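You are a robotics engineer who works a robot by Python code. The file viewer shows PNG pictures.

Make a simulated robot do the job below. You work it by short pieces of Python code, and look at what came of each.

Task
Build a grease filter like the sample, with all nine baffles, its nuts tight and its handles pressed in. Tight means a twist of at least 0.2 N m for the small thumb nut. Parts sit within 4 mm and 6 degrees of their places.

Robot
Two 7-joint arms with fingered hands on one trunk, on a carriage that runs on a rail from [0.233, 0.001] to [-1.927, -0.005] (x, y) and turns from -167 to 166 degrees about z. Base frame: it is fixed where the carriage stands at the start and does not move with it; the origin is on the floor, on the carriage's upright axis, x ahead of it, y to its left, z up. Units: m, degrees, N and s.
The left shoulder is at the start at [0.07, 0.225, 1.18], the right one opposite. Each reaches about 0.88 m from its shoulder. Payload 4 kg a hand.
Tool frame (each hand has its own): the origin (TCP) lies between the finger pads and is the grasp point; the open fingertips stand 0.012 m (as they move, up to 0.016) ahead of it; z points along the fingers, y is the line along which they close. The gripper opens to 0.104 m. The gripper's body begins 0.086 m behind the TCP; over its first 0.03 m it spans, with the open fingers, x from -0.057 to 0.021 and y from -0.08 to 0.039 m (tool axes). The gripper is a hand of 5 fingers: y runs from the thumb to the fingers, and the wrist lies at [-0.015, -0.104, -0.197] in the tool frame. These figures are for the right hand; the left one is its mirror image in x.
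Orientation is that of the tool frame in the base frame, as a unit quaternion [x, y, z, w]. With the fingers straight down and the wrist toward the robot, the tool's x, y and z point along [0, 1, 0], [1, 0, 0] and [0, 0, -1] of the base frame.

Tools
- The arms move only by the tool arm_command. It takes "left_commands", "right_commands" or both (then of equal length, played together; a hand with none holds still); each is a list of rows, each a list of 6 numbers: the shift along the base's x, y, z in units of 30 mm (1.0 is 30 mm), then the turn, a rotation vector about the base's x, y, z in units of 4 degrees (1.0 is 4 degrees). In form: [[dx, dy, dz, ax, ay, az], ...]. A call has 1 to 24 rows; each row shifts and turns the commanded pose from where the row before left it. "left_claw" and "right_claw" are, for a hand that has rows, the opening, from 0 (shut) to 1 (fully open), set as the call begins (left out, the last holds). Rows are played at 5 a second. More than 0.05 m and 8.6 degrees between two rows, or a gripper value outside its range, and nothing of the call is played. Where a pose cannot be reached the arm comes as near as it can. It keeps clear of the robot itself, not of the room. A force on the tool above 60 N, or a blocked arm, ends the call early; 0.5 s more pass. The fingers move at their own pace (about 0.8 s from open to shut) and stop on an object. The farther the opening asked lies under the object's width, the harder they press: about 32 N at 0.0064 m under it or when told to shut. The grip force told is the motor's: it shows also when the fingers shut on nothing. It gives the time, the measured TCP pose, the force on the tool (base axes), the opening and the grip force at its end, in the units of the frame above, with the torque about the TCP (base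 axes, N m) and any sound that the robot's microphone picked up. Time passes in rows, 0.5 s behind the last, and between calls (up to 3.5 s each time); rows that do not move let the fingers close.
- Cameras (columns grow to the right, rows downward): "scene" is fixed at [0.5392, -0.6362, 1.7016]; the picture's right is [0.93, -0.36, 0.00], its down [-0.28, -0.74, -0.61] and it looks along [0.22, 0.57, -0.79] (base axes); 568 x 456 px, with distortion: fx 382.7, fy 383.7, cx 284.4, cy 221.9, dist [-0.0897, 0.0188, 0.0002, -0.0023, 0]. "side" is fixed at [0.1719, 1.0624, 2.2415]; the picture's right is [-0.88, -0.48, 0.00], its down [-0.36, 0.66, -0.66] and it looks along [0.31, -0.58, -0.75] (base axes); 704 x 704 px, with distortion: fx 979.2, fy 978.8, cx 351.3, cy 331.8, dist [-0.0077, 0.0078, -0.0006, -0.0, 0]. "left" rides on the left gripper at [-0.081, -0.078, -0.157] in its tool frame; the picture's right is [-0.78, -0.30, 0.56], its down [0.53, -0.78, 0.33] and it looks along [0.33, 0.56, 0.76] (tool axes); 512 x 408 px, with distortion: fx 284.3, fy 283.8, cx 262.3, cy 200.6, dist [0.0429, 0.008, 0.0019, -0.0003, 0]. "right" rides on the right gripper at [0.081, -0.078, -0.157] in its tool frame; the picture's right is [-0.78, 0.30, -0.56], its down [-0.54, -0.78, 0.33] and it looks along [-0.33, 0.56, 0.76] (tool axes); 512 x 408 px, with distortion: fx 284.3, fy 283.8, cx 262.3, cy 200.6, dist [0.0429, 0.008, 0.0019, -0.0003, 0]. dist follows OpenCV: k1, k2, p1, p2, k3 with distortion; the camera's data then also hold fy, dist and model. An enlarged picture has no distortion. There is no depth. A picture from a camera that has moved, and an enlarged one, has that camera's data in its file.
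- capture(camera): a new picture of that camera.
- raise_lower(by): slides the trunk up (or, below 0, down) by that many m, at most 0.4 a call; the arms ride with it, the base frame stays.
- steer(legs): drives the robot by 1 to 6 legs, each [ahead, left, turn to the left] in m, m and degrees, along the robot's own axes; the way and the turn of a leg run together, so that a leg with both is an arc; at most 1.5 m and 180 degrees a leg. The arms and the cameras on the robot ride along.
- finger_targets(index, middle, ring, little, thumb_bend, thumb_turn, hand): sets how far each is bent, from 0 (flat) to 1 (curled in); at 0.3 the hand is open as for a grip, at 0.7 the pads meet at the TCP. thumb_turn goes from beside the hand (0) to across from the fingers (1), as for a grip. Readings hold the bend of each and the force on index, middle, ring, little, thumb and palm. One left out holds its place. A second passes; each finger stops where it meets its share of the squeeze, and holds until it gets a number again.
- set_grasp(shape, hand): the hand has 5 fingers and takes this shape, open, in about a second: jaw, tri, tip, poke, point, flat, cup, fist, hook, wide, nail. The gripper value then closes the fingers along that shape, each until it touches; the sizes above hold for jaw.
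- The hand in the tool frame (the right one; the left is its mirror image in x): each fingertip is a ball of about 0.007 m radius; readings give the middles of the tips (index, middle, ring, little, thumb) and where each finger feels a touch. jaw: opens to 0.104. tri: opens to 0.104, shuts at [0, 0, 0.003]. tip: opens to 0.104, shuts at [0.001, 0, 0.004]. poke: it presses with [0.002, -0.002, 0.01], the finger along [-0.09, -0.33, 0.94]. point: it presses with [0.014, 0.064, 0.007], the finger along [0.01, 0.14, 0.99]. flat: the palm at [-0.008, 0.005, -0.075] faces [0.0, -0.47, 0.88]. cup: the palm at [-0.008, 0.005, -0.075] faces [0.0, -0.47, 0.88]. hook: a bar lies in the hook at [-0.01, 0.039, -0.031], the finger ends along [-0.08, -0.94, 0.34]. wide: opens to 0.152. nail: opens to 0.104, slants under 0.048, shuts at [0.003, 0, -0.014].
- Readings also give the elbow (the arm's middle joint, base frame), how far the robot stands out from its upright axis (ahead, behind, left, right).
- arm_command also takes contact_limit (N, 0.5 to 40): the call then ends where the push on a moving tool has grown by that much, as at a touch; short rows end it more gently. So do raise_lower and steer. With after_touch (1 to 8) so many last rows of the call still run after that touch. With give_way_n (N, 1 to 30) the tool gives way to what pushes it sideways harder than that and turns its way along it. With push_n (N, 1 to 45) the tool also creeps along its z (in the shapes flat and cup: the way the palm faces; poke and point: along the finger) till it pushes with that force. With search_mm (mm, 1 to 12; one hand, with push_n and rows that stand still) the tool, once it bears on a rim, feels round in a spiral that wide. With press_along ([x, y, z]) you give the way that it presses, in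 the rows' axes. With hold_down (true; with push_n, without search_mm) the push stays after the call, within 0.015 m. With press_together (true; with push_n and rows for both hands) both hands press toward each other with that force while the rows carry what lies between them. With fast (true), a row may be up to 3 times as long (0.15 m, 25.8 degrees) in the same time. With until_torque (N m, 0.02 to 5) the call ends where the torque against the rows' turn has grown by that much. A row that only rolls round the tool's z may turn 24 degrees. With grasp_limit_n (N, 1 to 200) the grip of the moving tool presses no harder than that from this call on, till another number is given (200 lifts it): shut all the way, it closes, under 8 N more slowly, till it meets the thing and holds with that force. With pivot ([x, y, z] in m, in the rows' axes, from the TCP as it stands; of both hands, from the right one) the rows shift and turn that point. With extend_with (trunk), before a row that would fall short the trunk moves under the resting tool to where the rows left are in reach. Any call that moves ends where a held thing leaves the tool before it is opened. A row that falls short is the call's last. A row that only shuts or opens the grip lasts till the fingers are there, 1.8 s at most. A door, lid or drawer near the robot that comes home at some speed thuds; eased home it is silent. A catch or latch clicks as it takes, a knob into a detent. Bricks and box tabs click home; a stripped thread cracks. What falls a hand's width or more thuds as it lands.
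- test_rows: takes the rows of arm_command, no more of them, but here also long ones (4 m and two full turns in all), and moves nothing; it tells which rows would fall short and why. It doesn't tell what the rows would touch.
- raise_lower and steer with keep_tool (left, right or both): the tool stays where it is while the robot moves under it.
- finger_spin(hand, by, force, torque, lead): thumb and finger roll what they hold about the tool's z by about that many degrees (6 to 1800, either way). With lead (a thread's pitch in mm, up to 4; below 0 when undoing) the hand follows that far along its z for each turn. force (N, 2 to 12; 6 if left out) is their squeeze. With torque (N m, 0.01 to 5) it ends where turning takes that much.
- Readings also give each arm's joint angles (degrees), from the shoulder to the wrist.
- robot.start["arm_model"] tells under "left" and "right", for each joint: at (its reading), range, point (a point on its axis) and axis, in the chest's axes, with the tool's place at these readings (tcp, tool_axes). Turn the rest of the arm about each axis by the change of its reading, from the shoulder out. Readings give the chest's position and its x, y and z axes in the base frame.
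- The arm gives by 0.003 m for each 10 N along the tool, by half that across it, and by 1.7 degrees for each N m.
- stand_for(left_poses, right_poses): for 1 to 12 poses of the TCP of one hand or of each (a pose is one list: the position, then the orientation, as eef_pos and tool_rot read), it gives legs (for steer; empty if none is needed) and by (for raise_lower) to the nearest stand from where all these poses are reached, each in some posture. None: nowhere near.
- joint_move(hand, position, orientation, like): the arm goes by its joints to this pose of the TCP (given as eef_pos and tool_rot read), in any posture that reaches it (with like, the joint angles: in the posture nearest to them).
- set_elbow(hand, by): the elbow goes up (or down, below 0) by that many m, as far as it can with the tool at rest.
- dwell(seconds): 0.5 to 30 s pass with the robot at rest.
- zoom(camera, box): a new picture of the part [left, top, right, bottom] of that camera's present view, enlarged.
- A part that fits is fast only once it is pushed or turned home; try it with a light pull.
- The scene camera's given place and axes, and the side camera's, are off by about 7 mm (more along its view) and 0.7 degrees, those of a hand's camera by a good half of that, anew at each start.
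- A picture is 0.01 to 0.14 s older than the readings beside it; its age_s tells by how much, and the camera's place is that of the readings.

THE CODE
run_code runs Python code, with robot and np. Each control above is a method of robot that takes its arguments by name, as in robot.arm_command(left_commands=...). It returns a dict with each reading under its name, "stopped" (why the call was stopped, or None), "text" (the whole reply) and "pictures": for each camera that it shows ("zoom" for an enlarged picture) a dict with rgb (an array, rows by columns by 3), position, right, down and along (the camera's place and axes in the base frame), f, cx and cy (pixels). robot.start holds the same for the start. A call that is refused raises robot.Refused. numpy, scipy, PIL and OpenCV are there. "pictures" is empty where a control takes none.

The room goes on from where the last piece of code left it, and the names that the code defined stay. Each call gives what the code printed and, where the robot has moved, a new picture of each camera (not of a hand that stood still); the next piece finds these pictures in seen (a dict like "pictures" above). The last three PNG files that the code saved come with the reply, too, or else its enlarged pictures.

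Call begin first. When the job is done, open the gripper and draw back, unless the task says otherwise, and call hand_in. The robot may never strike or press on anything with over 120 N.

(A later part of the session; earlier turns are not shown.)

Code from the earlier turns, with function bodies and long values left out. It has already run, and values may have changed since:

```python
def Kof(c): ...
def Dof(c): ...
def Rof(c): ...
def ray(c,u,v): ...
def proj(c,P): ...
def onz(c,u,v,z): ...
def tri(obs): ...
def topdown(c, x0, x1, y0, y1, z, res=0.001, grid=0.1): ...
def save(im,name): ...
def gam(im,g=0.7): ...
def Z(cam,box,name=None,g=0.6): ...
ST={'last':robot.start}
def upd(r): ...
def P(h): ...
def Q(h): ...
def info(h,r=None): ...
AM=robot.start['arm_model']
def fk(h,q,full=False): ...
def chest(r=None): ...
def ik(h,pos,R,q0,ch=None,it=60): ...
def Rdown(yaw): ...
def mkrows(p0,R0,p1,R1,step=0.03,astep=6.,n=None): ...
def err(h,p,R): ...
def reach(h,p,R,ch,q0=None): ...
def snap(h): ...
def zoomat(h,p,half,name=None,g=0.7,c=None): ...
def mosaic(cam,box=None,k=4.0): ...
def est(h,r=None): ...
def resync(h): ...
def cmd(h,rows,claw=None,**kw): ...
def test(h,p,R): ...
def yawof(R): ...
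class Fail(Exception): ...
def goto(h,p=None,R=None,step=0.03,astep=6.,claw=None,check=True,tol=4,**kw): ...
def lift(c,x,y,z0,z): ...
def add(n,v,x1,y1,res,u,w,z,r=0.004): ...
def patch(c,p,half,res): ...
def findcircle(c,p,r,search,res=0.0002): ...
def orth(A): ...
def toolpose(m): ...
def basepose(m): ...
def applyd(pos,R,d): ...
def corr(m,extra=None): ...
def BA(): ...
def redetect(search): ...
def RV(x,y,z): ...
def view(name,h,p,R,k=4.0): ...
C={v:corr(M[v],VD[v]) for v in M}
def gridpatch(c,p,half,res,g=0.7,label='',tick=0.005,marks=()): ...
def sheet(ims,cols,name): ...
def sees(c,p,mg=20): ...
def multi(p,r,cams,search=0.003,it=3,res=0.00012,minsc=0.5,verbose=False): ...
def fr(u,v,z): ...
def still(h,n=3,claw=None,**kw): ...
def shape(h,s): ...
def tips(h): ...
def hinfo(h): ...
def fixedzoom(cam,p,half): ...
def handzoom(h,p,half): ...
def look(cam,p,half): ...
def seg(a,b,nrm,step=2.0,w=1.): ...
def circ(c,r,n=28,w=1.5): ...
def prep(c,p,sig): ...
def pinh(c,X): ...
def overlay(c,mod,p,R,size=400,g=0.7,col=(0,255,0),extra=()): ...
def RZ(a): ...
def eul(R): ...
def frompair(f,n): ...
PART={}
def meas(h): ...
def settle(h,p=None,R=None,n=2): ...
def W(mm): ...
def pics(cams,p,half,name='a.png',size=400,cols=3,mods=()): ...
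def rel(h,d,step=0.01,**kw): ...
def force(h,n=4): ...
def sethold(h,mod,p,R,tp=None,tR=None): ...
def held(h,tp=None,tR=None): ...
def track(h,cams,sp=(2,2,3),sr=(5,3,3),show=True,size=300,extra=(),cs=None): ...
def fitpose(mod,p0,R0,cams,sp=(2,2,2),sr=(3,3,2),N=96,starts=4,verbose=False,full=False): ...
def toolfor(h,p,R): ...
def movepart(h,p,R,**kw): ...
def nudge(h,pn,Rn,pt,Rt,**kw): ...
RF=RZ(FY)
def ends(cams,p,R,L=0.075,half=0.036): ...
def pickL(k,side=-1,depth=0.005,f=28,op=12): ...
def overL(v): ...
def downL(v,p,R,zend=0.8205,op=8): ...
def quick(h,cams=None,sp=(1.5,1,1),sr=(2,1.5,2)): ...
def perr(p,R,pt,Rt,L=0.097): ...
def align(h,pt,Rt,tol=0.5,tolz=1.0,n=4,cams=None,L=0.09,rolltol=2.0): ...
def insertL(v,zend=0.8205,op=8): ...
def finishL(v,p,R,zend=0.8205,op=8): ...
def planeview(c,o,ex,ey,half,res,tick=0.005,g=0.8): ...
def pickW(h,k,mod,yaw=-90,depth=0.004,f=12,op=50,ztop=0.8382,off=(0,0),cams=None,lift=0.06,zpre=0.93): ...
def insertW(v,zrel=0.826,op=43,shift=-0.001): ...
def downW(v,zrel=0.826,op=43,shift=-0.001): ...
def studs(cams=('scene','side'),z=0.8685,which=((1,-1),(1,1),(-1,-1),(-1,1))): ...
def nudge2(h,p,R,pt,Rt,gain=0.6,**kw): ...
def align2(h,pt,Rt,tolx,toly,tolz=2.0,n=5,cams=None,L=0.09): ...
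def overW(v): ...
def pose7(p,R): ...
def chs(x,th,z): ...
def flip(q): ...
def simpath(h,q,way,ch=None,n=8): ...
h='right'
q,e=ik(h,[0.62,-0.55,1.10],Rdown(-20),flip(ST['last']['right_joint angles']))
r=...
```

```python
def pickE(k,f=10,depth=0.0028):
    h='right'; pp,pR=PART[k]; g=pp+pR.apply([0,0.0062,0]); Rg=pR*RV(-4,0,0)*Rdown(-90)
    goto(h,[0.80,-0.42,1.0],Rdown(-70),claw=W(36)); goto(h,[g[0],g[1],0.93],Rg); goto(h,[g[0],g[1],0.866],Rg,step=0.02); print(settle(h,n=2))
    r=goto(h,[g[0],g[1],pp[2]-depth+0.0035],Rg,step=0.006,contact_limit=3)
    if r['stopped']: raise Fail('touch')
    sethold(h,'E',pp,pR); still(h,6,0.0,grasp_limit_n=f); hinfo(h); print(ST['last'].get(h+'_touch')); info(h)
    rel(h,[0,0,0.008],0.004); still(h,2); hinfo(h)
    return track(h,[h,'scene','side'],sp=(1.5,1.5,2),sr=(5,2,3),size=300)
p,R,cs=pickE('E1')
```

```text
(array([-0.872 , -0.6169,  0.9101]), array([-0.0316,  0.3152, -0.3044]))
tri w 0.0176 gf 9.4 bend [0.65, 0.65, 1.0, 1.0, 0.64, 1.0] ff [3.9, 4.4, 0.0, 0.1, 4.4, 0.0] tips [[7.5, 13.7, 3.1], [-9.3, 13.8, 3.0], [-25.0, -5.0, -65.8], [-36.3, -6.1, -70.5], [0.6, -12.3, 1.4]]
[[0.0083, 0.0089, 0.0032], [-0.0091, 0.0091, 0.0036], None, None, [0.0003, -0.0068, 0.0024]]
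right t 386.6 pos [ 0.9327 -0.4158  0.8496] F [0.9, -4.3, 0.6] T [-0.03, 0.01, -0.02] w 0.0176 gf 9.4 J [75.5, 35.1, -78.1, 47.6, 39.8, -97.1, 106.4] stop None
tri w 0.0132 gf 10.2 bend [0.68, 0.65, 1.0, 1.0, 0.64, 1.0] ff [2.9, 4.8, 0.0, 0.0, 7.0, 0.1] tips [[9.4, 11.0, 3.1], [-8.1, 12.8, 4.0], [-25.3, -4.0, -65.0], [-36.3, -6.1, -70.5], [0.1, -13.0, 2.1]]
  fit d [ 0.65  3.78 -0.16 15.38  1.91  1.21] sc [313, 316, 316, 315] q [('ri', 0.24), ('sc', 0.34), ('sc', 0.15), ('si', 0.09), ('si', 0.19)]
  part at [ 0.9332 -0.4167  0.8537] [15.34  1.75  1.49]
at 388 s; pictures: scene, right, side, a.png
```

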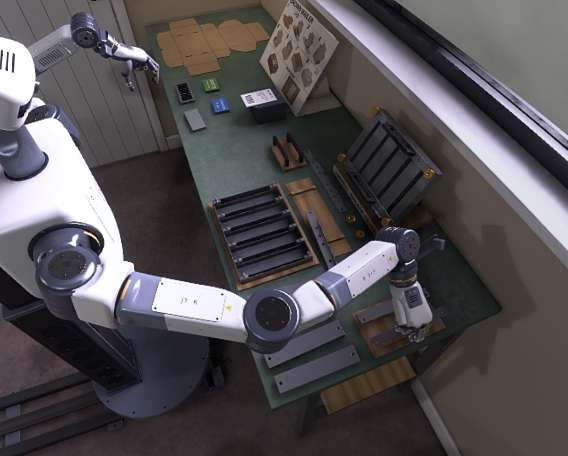

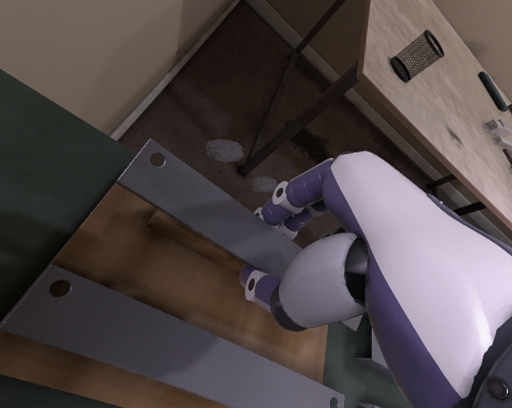

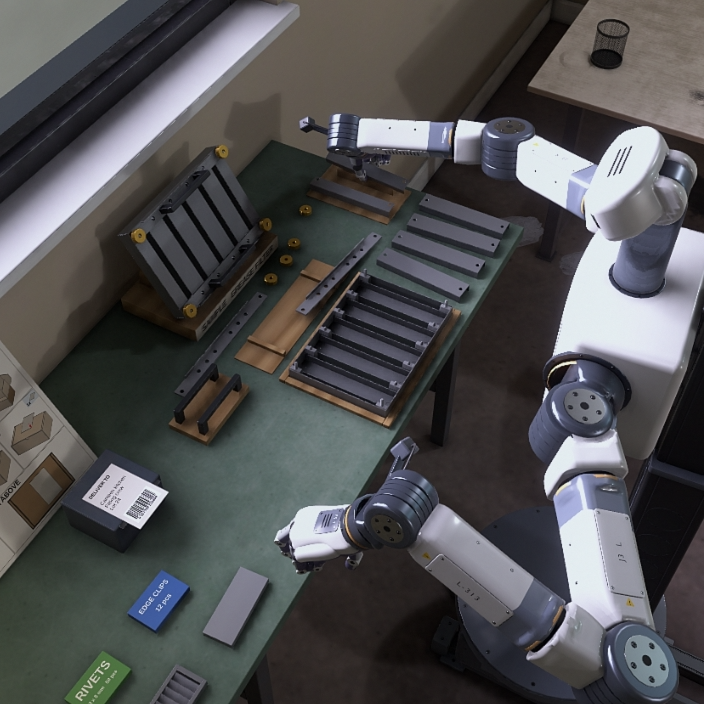

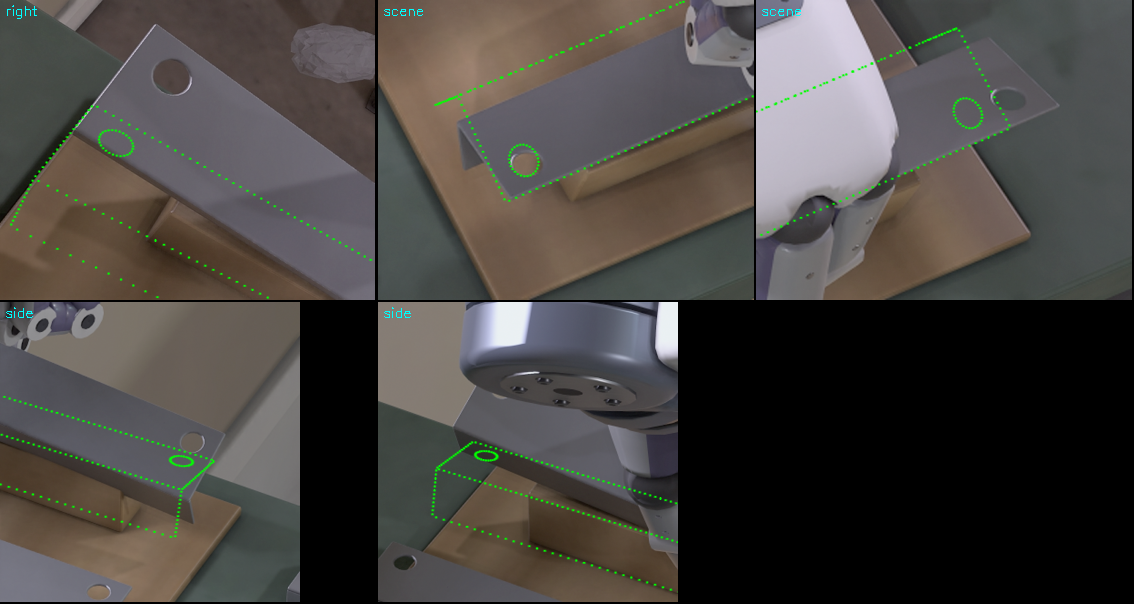

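```python
def tri_holes(cs,uvs): return tri([(c,u,v) for c,(u,v) in zip(cs,uvs)])
sc=lambda c,u,v,size=300:(u*c['rgb'].shape[0]/size,v*c['rgb'].shape[0]/size)
pf=tri_holes([cs[0],cs[2]],[sc(cs[0],171.5,77),sc(cs[2],1008-756,98)]); pn=tri_holes([cs[1],cs[3]],[sc(cs[1],525-378,161),sc(cs[3],192,441-302)]); print(pf,pn)
d=pf[0]-pn[0]; R0=RZ(np.degrees(np.arctan2(d[1],d[0])))*RV(0,-np.degrees(np.arcsin(d[2]/np.linalg.norm(d))),0)*RV(-25,0,0)
p,R=fitpose('E',(pf[0]+pn[0])/2,R0,cs,(1,1,1),(15,1,1),verbose=True); print(p,eul(R)); sethold(h,'E',p,R)
sheet([overlay(c,'E',p,R,300) for c in cs],3,'a.png')
tp,tR=meas(h); print('tips in part frame',(R.inv().apply(tp+tR.apply(tips(h))-p)*1000).round(1)); print(ST['last']['right_touch']); info(h)
```

```text
(array([ 1.0189, -0.421 ,  0.8759]), [2.4217269440017144e-05, 2.4217269439920196e-05]) (array([ 0.8427, -0.4213,  0.8644]), [5.401715002269943e-05, 5.401715002272941e-05])
  fit d [ 0.37 -0.23 -0.89  1.93 -0.32 -0.04] sc [838, 838, 835, 836] q [('ri', 1.06), ('sc', 0.44), ('sc', 0.59), ('si', 0.57), ('si', 0.31)]
[ 0.9312 -0.4217  0.8695] [-23.07  -4.06   0.18]
tips in part frame [[  9.2   3.8 -16.6]
 [ -8.3   2.  -16.7]
 [-20.1  -4.9  55.1]
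 [-30.7  -5.   61.7]
 [  0.   26.   -7.1]]
[[0.0097, 0.0165, -0.0163], [-0.0036, 0.0096, 0.0102], None, None, [0.0001, -0.0075, -0.0004]]
right t 388.2 pos [ 0.9316 -0.4134  0.8559] F [-1.7, -1.3, -3.9] T [-0.07, 0.05, -0.03] w 0.0132 gf 10.2 J [76.0, 35.3, -77.9, 48.2, 39.8, -98.0, 106.1] stop None
at 388 s; pictures: a.png
```

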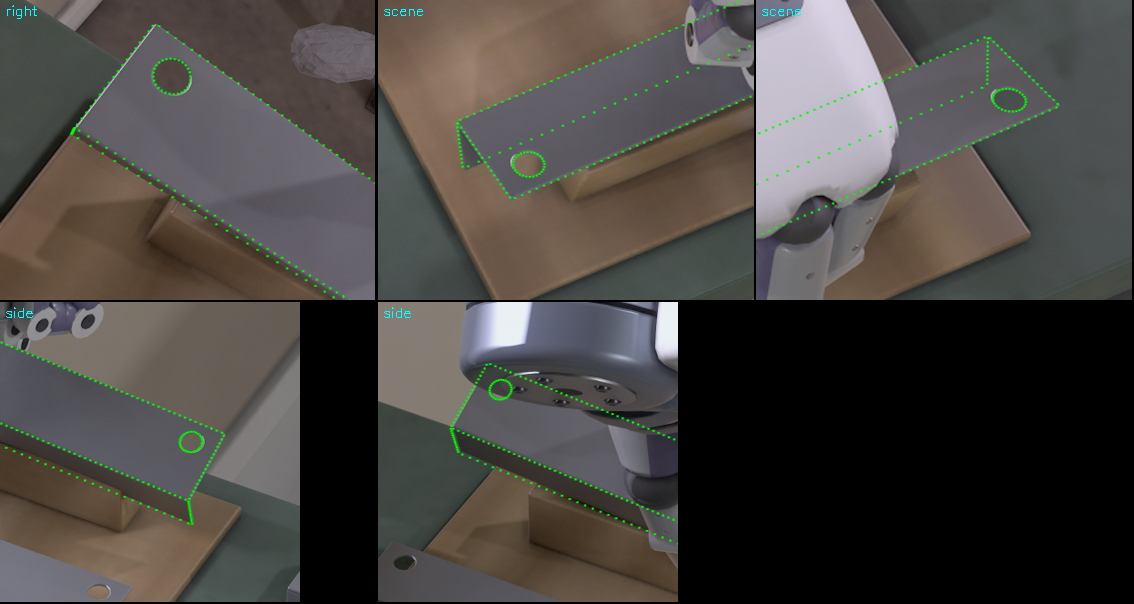

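```python
r=rel(h,[0,0,-0.007],0.002,contact_limit=8,tol=8); info(h); hinfo(h)
p,R,cs=track(h,[h,'scene','side'],sp=(1.5,2,3),sr=(6,2,2),size=300)
```

```text
right t 389.4 pos [ 0.9309 -0.4152  0.8547] F [-1.2, -2.6, 5.7] T [-0.09, 0.05, -0.02] w 0.0137 gf 10.0 J [75.8, 35.0, -77.9, 47.6, 39.4, -97.6, 106.2] stop None
tri w 0.0137 gf 10.0 bend [0.68, 0.66, 1.0, 1.0, 0.64, 1.0] ff [5.1, 10.2, 0.0, 0.0, 7.2, 0.1] tips [[8.2, 10.0, 3.0], [-8.1, 12.8, 4.0], [-25.3, -4.0, -65.0], [-36.3, -6.1, -70.5], [0.1, -13.0, 2.1]]
  fit d [ 0.08  0.72  0.87 -1.98  0.16 -0.17] sc [854, 853, 852, 853] q [('ri', 1.07), ('sc', 0.47), ('sc', 0.46), ('si', 0.64), ('si', 0.34)]
  part at [ 0.9307 -0.4217  0.8696] [-25.31  -4.22  -0.07]
at 389 s; pictures: scene, side, a.png
```

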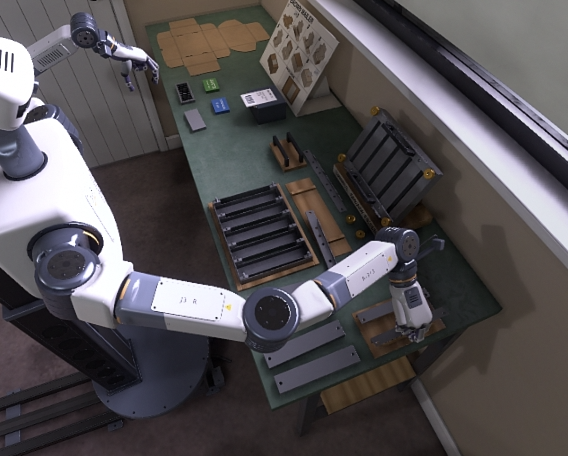

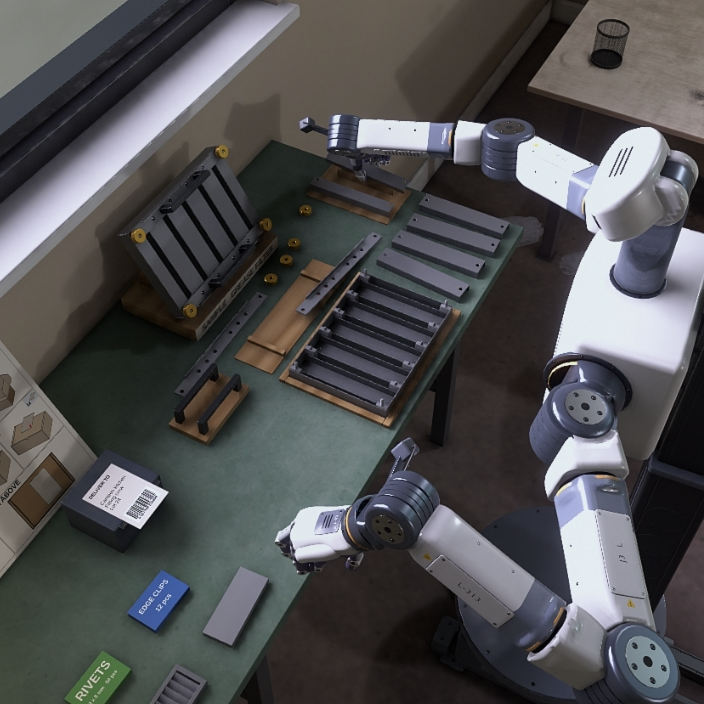

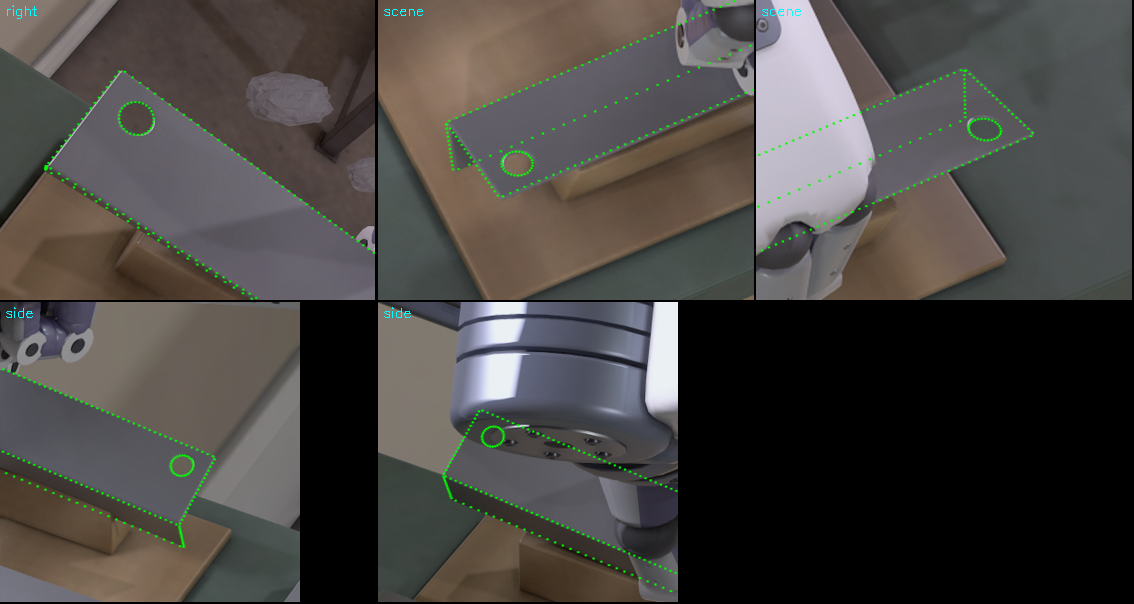

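```python
rel(h,[0,0,0.003],0.003,tol=8); info(h)
ims=[]
for pt in ([0.865,-0.418,0.8467],[1.0,-0.418,0.8467]):
    for cam in ('right','side','scene'):
        c=look(cam,np.array(pt),0.035)
        if c is not None: ims.append(gridpatch(c,pt,0.03,0.00017,label=cam+str(pt),g=0.55))
sheet(ims,3,'a.png')
```

```text
right t 390.2 pos [ 0.9307 -0.415   0.8549] F [0.4, -2.7, 1.6] T [-0.08, 0.09, -0.04] w 0.0135 gf 10.2 J [75.7, 35.5, -77.7, 48.6, 39.4, -97.8, 106.7] stop None
at 390 s; pictures: scene, side, a.png
```

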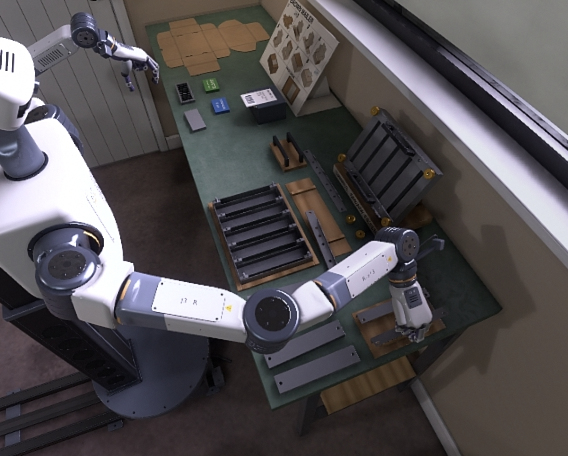

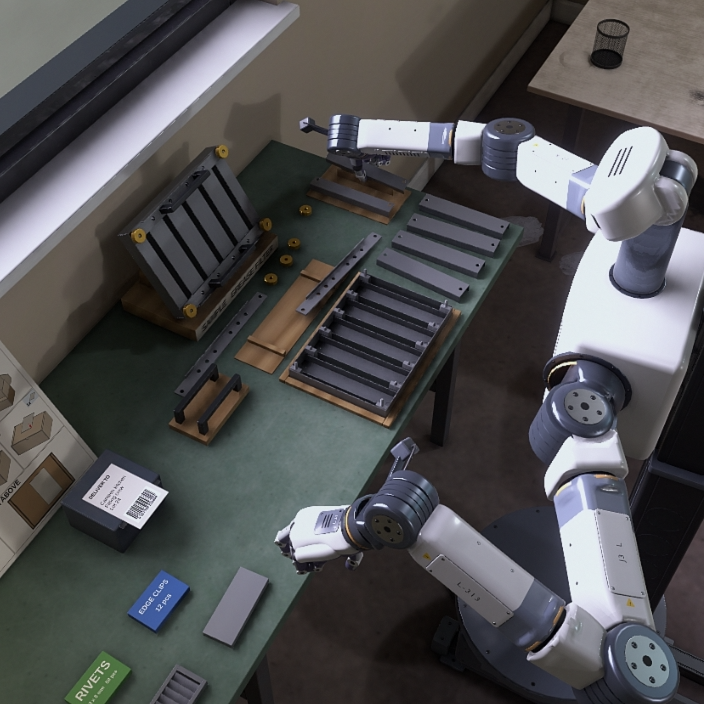

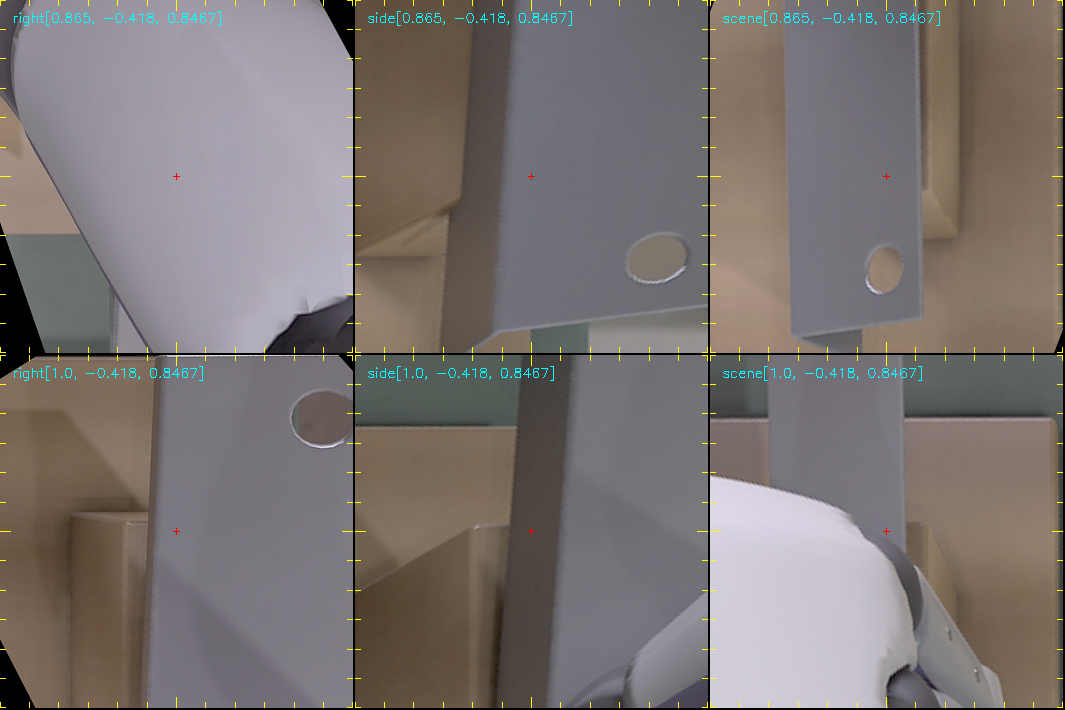

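```python
resync(h); rel(h,[0,0.0005,0.003],0.003,tol=8); rel(h,[0,0.003,0],0.002,tol=8); still(h,2); info(h); hinfo(h)
p,R,cs=track(h,[h,'scene','side'],sp=(1.5,2,3),sr=(6,3,2),size=300)
print([ (p+R.apply([x,0.0188,-0.018])).round(4) for x in(-0.07,0,0.07)])
```

```text
right t 392.0 pos [ 0.933  -0.4125  0.8555] F [0.7, -5.1, -2.2] T [-0.09, 0.01, -0.01] w 0.0122 gf 10.3 J [75.8, 35.3, -77.5, 48.8, 39.4, -98.2, 106.8] stop None
tri w 0.0122 gf 10.3 bend [0.66, 0.64, 1.0, 1.0, 0.65, 1.0] ff [4.2, 8.8, 0.1, 0.0, 6.5, 0.1] tips [[9.1, 12.2, 3.2], [-7.9, 13.5, 3.5], [-25.3, -4.0, -65.0], [-36.3, -6.1, -70.5], [0.9, -12.4, 2.6]]
  fit d [ 0.12 -1.33 -0.87 -1.28  0.76  0.82] sc [746, 747, 746, 747] q [('ri', 0.73), ('sc', 0.35), ('sc', 0.51), ('si', 0.59), ('si', 0.32)]
  part at [ 0.9325 -0.4211  0.8698] [-26.42  -3.46   0.21]
[array([ 0.8641, -0.4125,  0.8412]), array([ 0.934 , -0.4123,  0.8454]), array([ 1.0038, -0.412 ,  0.8496])]
at 392 s; pictures: scene, side, a.png
```

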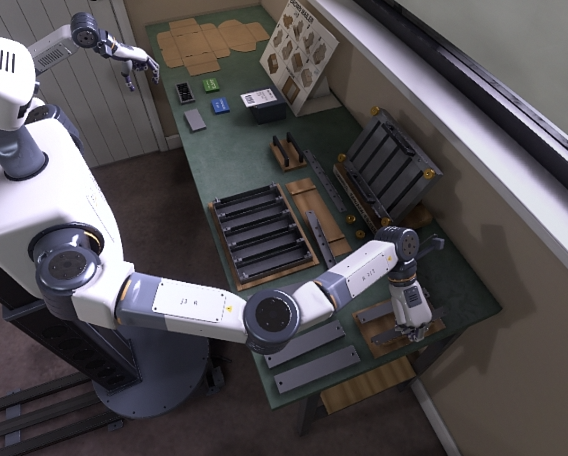

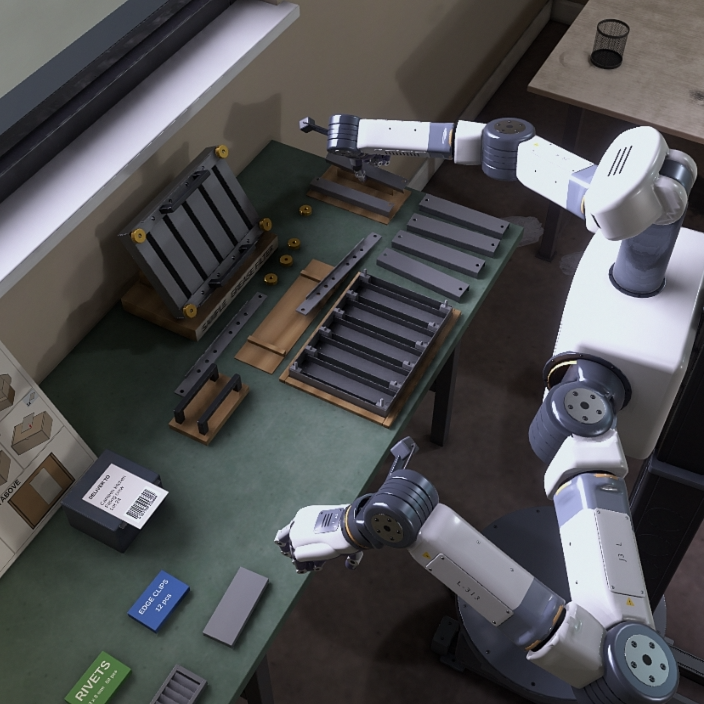

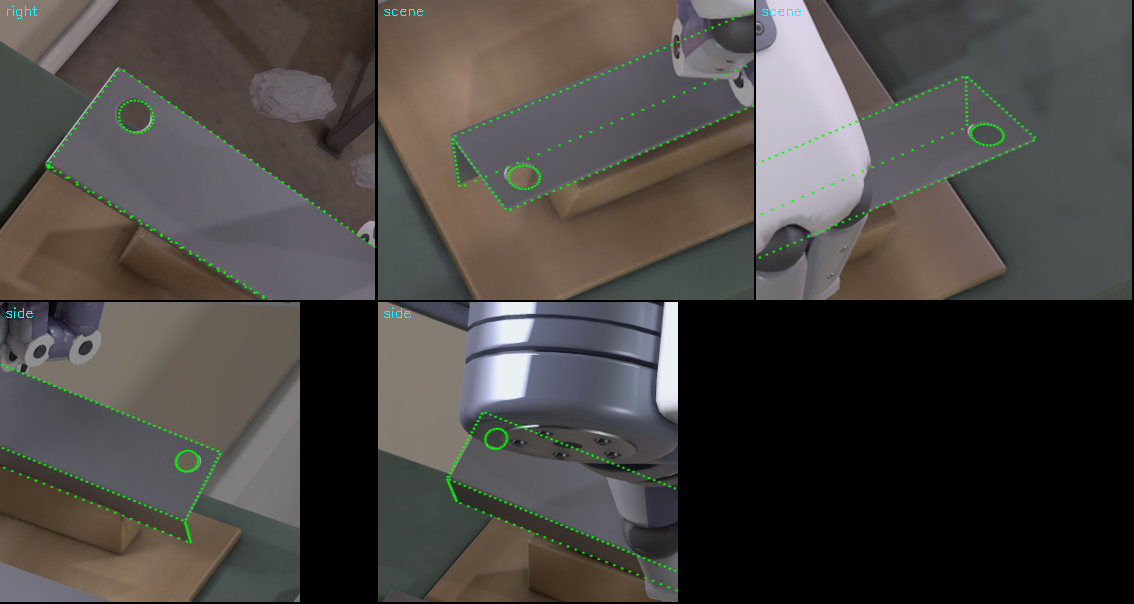

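```python
def ft(h,**kw): return upd(robot.finger_targets(hand=h,**kw))
ft(h,index=0.61,middle=0.61); info(h); hinfo(h)
p,R,cs=track(h,[h,'scene','side'],sp=(2,4,5),sr=(12,3,3),size=300)
```

```text
right t 393.3 pos [ 0.9317 -0.4098  0.8567] F [0.0, 0.7, -0.7] T [0.02, 0.01, -0.03] w 0.0192 gf 0.8 J [75.8, 35.3, -77.4, 49.1, 39.6, -98.4, 106.9] stop None
fingers w 0.0192 gf 0.8 bend [0.61, 0.6, 1.0, 1.0, 0.65, 1.0] ff [0.7, 0.0, 0.1, 0.0, 1.2, 0.0] tips [[10.3, 19.2, 3.0], [-8.0, 18.5, 4.6], [-25.3, -4.0, -65.0], [-36.4, -6.1, -70.4], [0.9, -12.8, 2.4]]
  fit d [-0.05  0.71 -8.37  6.69 -2.65 -1.43] sc [840, 835, 836, 840] q [('ri', 1.06), ('sc', 0.48), ('sc', 0.64), ('si', 0.59), ('si', 0.21)]
  part at [ 0.9311 -0.4214  0.8628] [-19.46  -6.41   0.07]
at 393 s; pictures: scene, right, side, a.png
```

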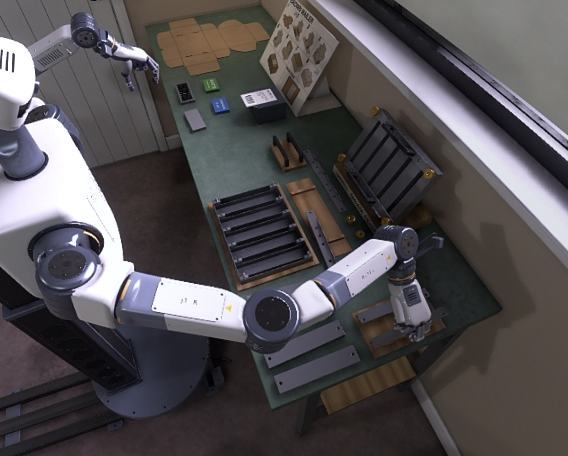

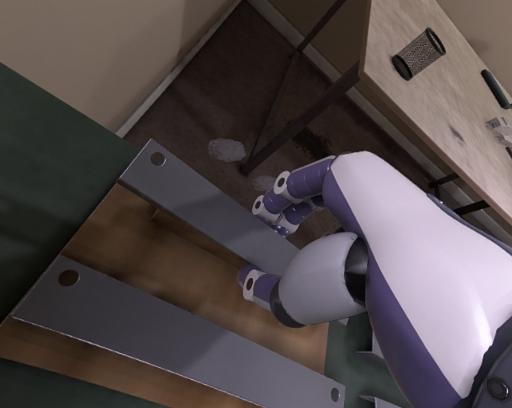

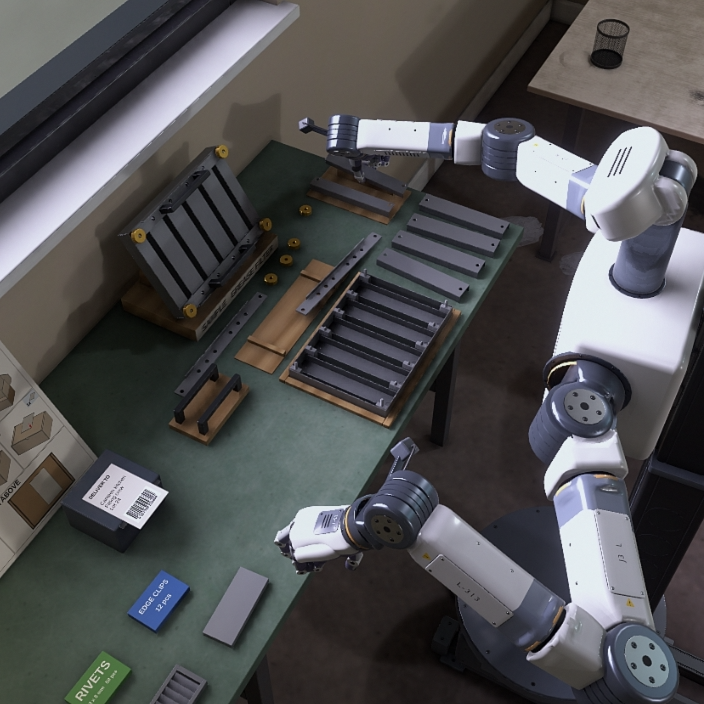

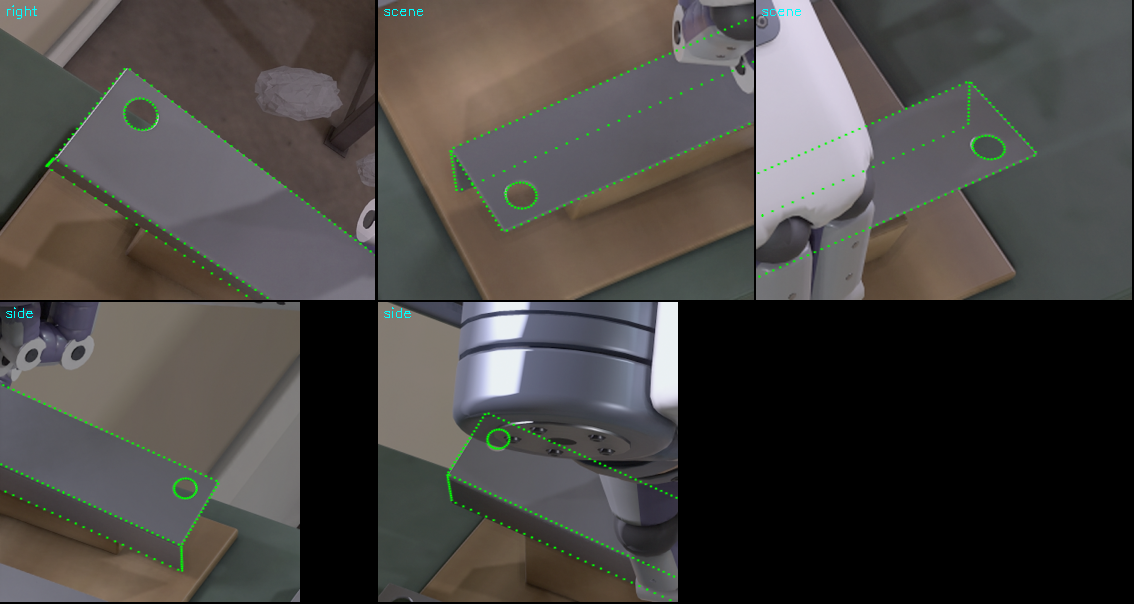

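```python
ft(h,index=0.56,middle=0.56); hinfo(h); ft(h,index=0.51,middle=0.51); hinfo(h); ft(h,index=0.46,middle=0.46); info(h); hinfo(h)
resync(h)
p,R=fitpose('E',[0.931,-0.423,0.849],RZ(0),cs:=ends([h,'scene','side'],np.array([0.931,-0.423,0.849]),RZ(0)),(2,3,3),(8,3,3),verbose=True); print(p,eul(R))
sheet([overlay(c,'E',p,R,300) for c in cs],3,'a.png')
```

```text
fingers w 0.0245 gf 0.0 bend [0.56, 0.56, 1.0, 1.0, 0.66, 1.0] ff [0.0, 0.0, 0.0, 0.0, 0.4, 0.0] tips [[9.8, 24.7, 4.0], [-10.8, 24.3, 4.1], [-25.3, -4.0, -65.0], [-36.2, -5.3, -71.2], [0.9, -12.8, 2.4]]
fingers w 0.0298 gf 0.0 bend [0.51, 0.51, 1.0, 1.0, 0.66, 1.0] ff [0.0, 0.0, 0.1, 0.0, 0.3, 0.0] tips [[6.8, 30.9, 4.4], [-11.7, 30.8, 4.4], [-25.3, -4.0, -65.0], [-36.2, -5.3, -71.2], [0.9, -12.8, 2.4]]
right t 396.5 pos [ 0.9317 -0.4099  0.8567] F [-0.4, 0.7, -0.3] T [-0.05, 0.0, -0.01] w 0.0364 gf 1.1 J [75.8, 35.3, -77.4, 49.0, 39.6, -98.3, 106.8] stop None
fingers w 0.0364 gf 1.1 bend [0.46, 0.46, 1.0, 1.0, 0.66, 1.0] ff [0.0, 0.0, 0.1, 0.0, 0.1, 0.0] tips [[6.5, 38.1, 3.5], [-10.9, 38.0, 3.7], [-25.3, -4.0, -65.0], [-36.2, -5.3, -71.2], [0.9, -12.8, 2.4]]
  fit d [  6.58  -0.35  -7.21 -15.7   -0.19   0.39] sc [428, 439, 439, 439] q [('ri', 0.24), ('sc', 0.37), ('sc', 0.2), ('si', 0.29), ('si', 0.29)]
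[ 0.9376 -0.4234  0.8418] [-15.7   -0.13   0.41]
at 397 s; pictures: scene, right, side, a.png
```

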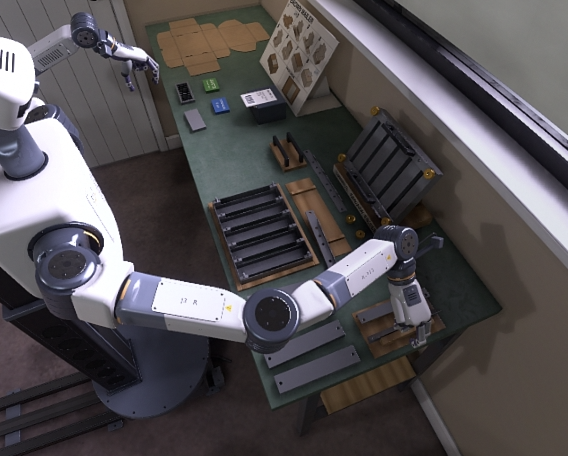

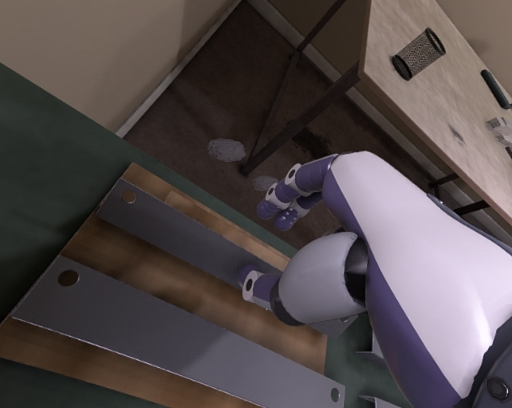

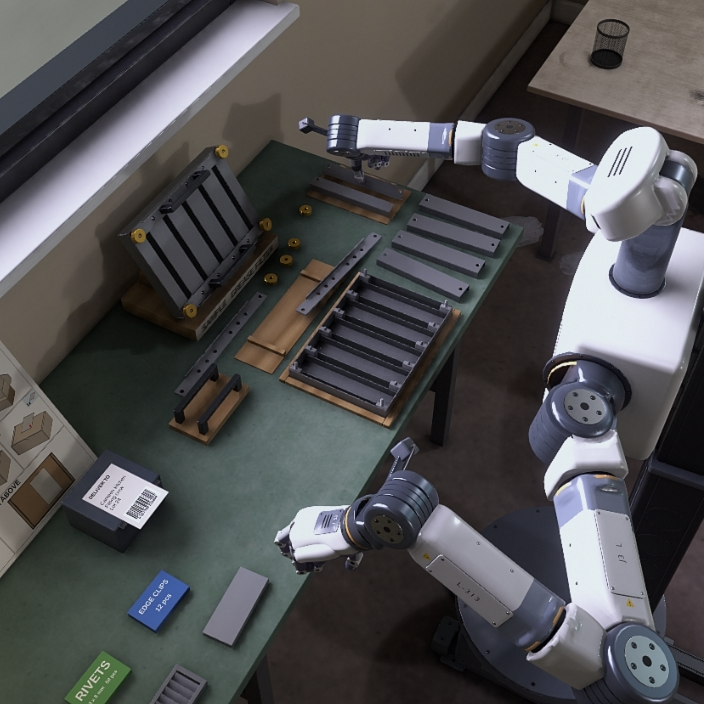

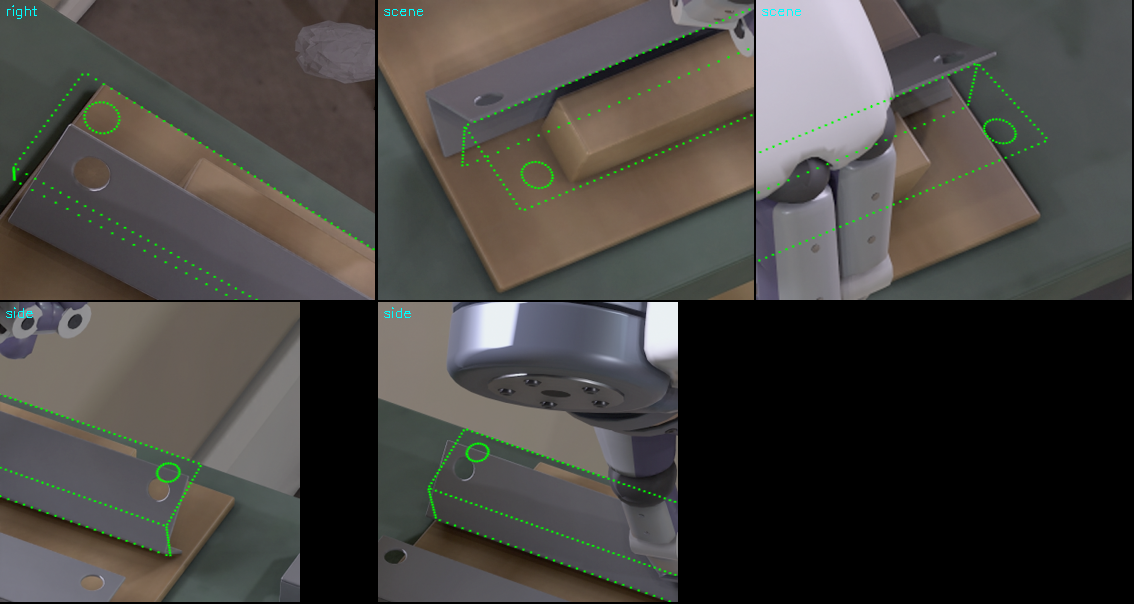

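```python
def fromholes(pf,pn,roll):
    d=pf-pn; return (pf+pn)/2,RZ(np.degrees(np.arctan2(d[1],d[0])))*RV(0,-np.degrees(np.arcsin(d[2]/np.linalg.norm(d))),0)*RV(roll,0,0)
pf=tri_holes([cs[0],cs[2],cs[4]],[sc(cs[0],91,174),sc(cs[2],941-756,60),sc(cs[4],463-378,469-302)]); pn=tri_holes([cs[1],cs[3]],[sc(cs[1],489-378,100),sc(cs[3],158,490-302)]); print(pf,pn)
p,R=fitpose('E',*fromholes(pf[0],pn[0],-50),cs,(1,1,1),(15,1,1),verbose=True); print(p,eul(R))
sheet([overlay(c,'E',p,R,300) for c in cs],3,'a.png')
for nm,x in dict(free=[0,-7.3,0],corner=[0,20,0],flbot=[0,20,-18]).items(): print(nm,p+R.apply(np.array(x)/1000))
tp,tR=meas(h); print('tips',(tp+tR.apply(tips(h)))[[0,1,4]],'in part',(R.inv().apply(tp+tR.apply(tips(h))-p)*1000).round(1)[4])
ims=[]
for pt in ([0.845,-0.40,0.825],):
    for v in ('r1','r2','r3','side','scene'): ims.append(gridpatch(C[v],[0.835,-0.43,0.825],0.02,0.00016,label=v,g=0.55))
sheet(ims,5,'b.png')
```

```text
(array([ 1.0194, -0.4034,  0.8507]), [0.0008700024050589457, 0.001236982372209308, 0.0007428388026593031]) (array([ 0.8444, -0.4049,  0.8504]), [0.00019925470072718358, 0.00019925470072719122])
  fit d [-0.13 -0.4   0.13  1.66 -0.02 -0.08] sc [714, 740, 723, 742] q [('ri', 0.5), ('sc', 0.52), ('sc', 0.35), ('si', 0.72), ('si', 0.73)]
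[ 0.9318 -0.4043  0.851 ] [-48.34  -0.16   0.47]
free [ 0.9318 -0.4092  0.8564]
corner [ 0.9317 -0.391   0.836 ]
flbot [ 0.9319 -0.4045  0.8241]
tips [[ 0.9378 -0.4478  0.8559]
 [ 0.9204 -0.4477  0.8556]
 [ 0.9325 -0.3969  0.8534]] in part [0.8 3.  7.1]
at 397 s; pictures: a.png, b.png
```

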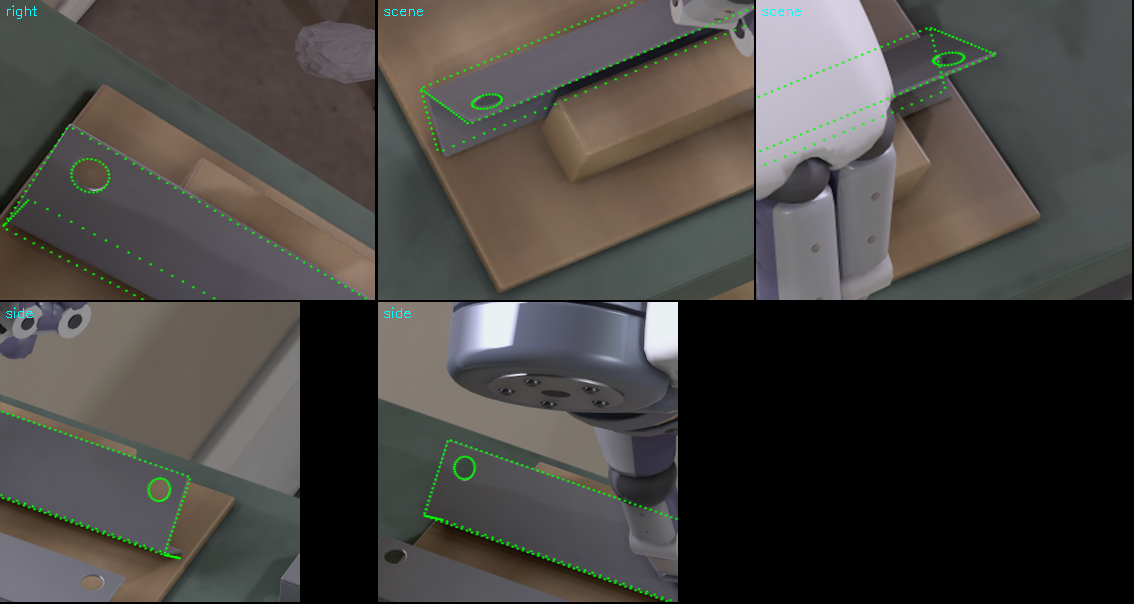

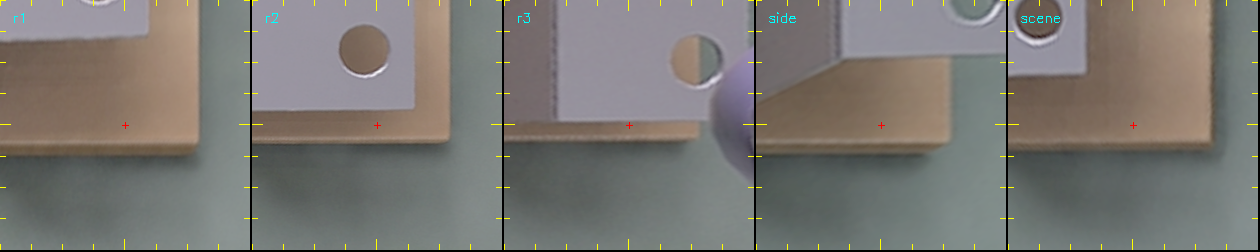

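```python
def thumbpos(h):
    tp,tR=meas(h); return tp+tR.apply(tips(h)[4])
EP=[p,R]
def lookE(guess_roll=None,sp=(1,2,2),sr=(8,1,1),show=True):
    p,R=EP; cs=ends([h,'scene','side'],p,R); p,R=fitpose('E',p,R,cs,sp,sr,verbose=True); EP[:]=[p,R]; print('  E',p,eul(R),'flbot',p+R.apply([0,0.02,-0.018]))
    if show: sheet([overlay(c,'E',p,R,300) for c in cs],3,'a.png')
for i in range(3):
    rel(h,[0,-0.002,0.0002],0.001,check=False); r=still(h,3); print(thumbpos(h),r['right_mean force'],r['right_finger forces']); lookE()
```

```text
[ 0.9327 -0.3987  0.8527] [-0.41, -0.06, 0.29] [0.0, 0.1, 0.0, 0.0, 0.2, 0.0]
  fit d [ 0.29 -1.8  -2.55  3.04 -0.01  0.  ] sc [884, 879, 873, 861] q [('ri', 0.74), ('sc', 0.53), ('sc', 0.34), ('si', 0.86), ('si', 0.83)]
  E [ 0.9321 -0.4074  0.8506] [-45.31  -0.17   0.48] flbot [ 0.9322 -0.4061  0.8237]
[ 0.9337 -0.4011  0.8537] [-0.36, 0.28, 0.03] [0.1, 0.0, 0.0, 0.1, 0.1, 0.1]
  fit d [ 0.15 -2.07 -2.05  5.19  0.17  0.15] sc [871, 870, 870, 870] q [('ri', 0.64), ('sc', 0.69), ('sc', 0.42), ('si', 0.63), ('si', 0.82)]
  E [ 0.9323 -0.4103  0.8506] [-40.12   0.06   0.47] flbot [ 0.9322 -0.4066  0.824 ]
[ 0.9339 -0.4033  0.8535] [-0.13, 0.07, 0.04] [0.0, 0.0, 0.1, 0.1, 0.0, 0.1]
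  fit d [ 0.16 -1.48 -2.23  5.11 -0.09 -0.08] sc [927, 928, 926, 929] q [('ri', 0.74), ('sc', 0.64), ('sc', 0.44), ('si', 0.58), ('si', 0.7)]
  E [ 0.9325 -0.4129  0.8499] [-35.01  -0.06   0.47] flbot [ 0.9324 -0.4068  0.8237]
at 401 s; pictures: scene, right, side, a.png
```

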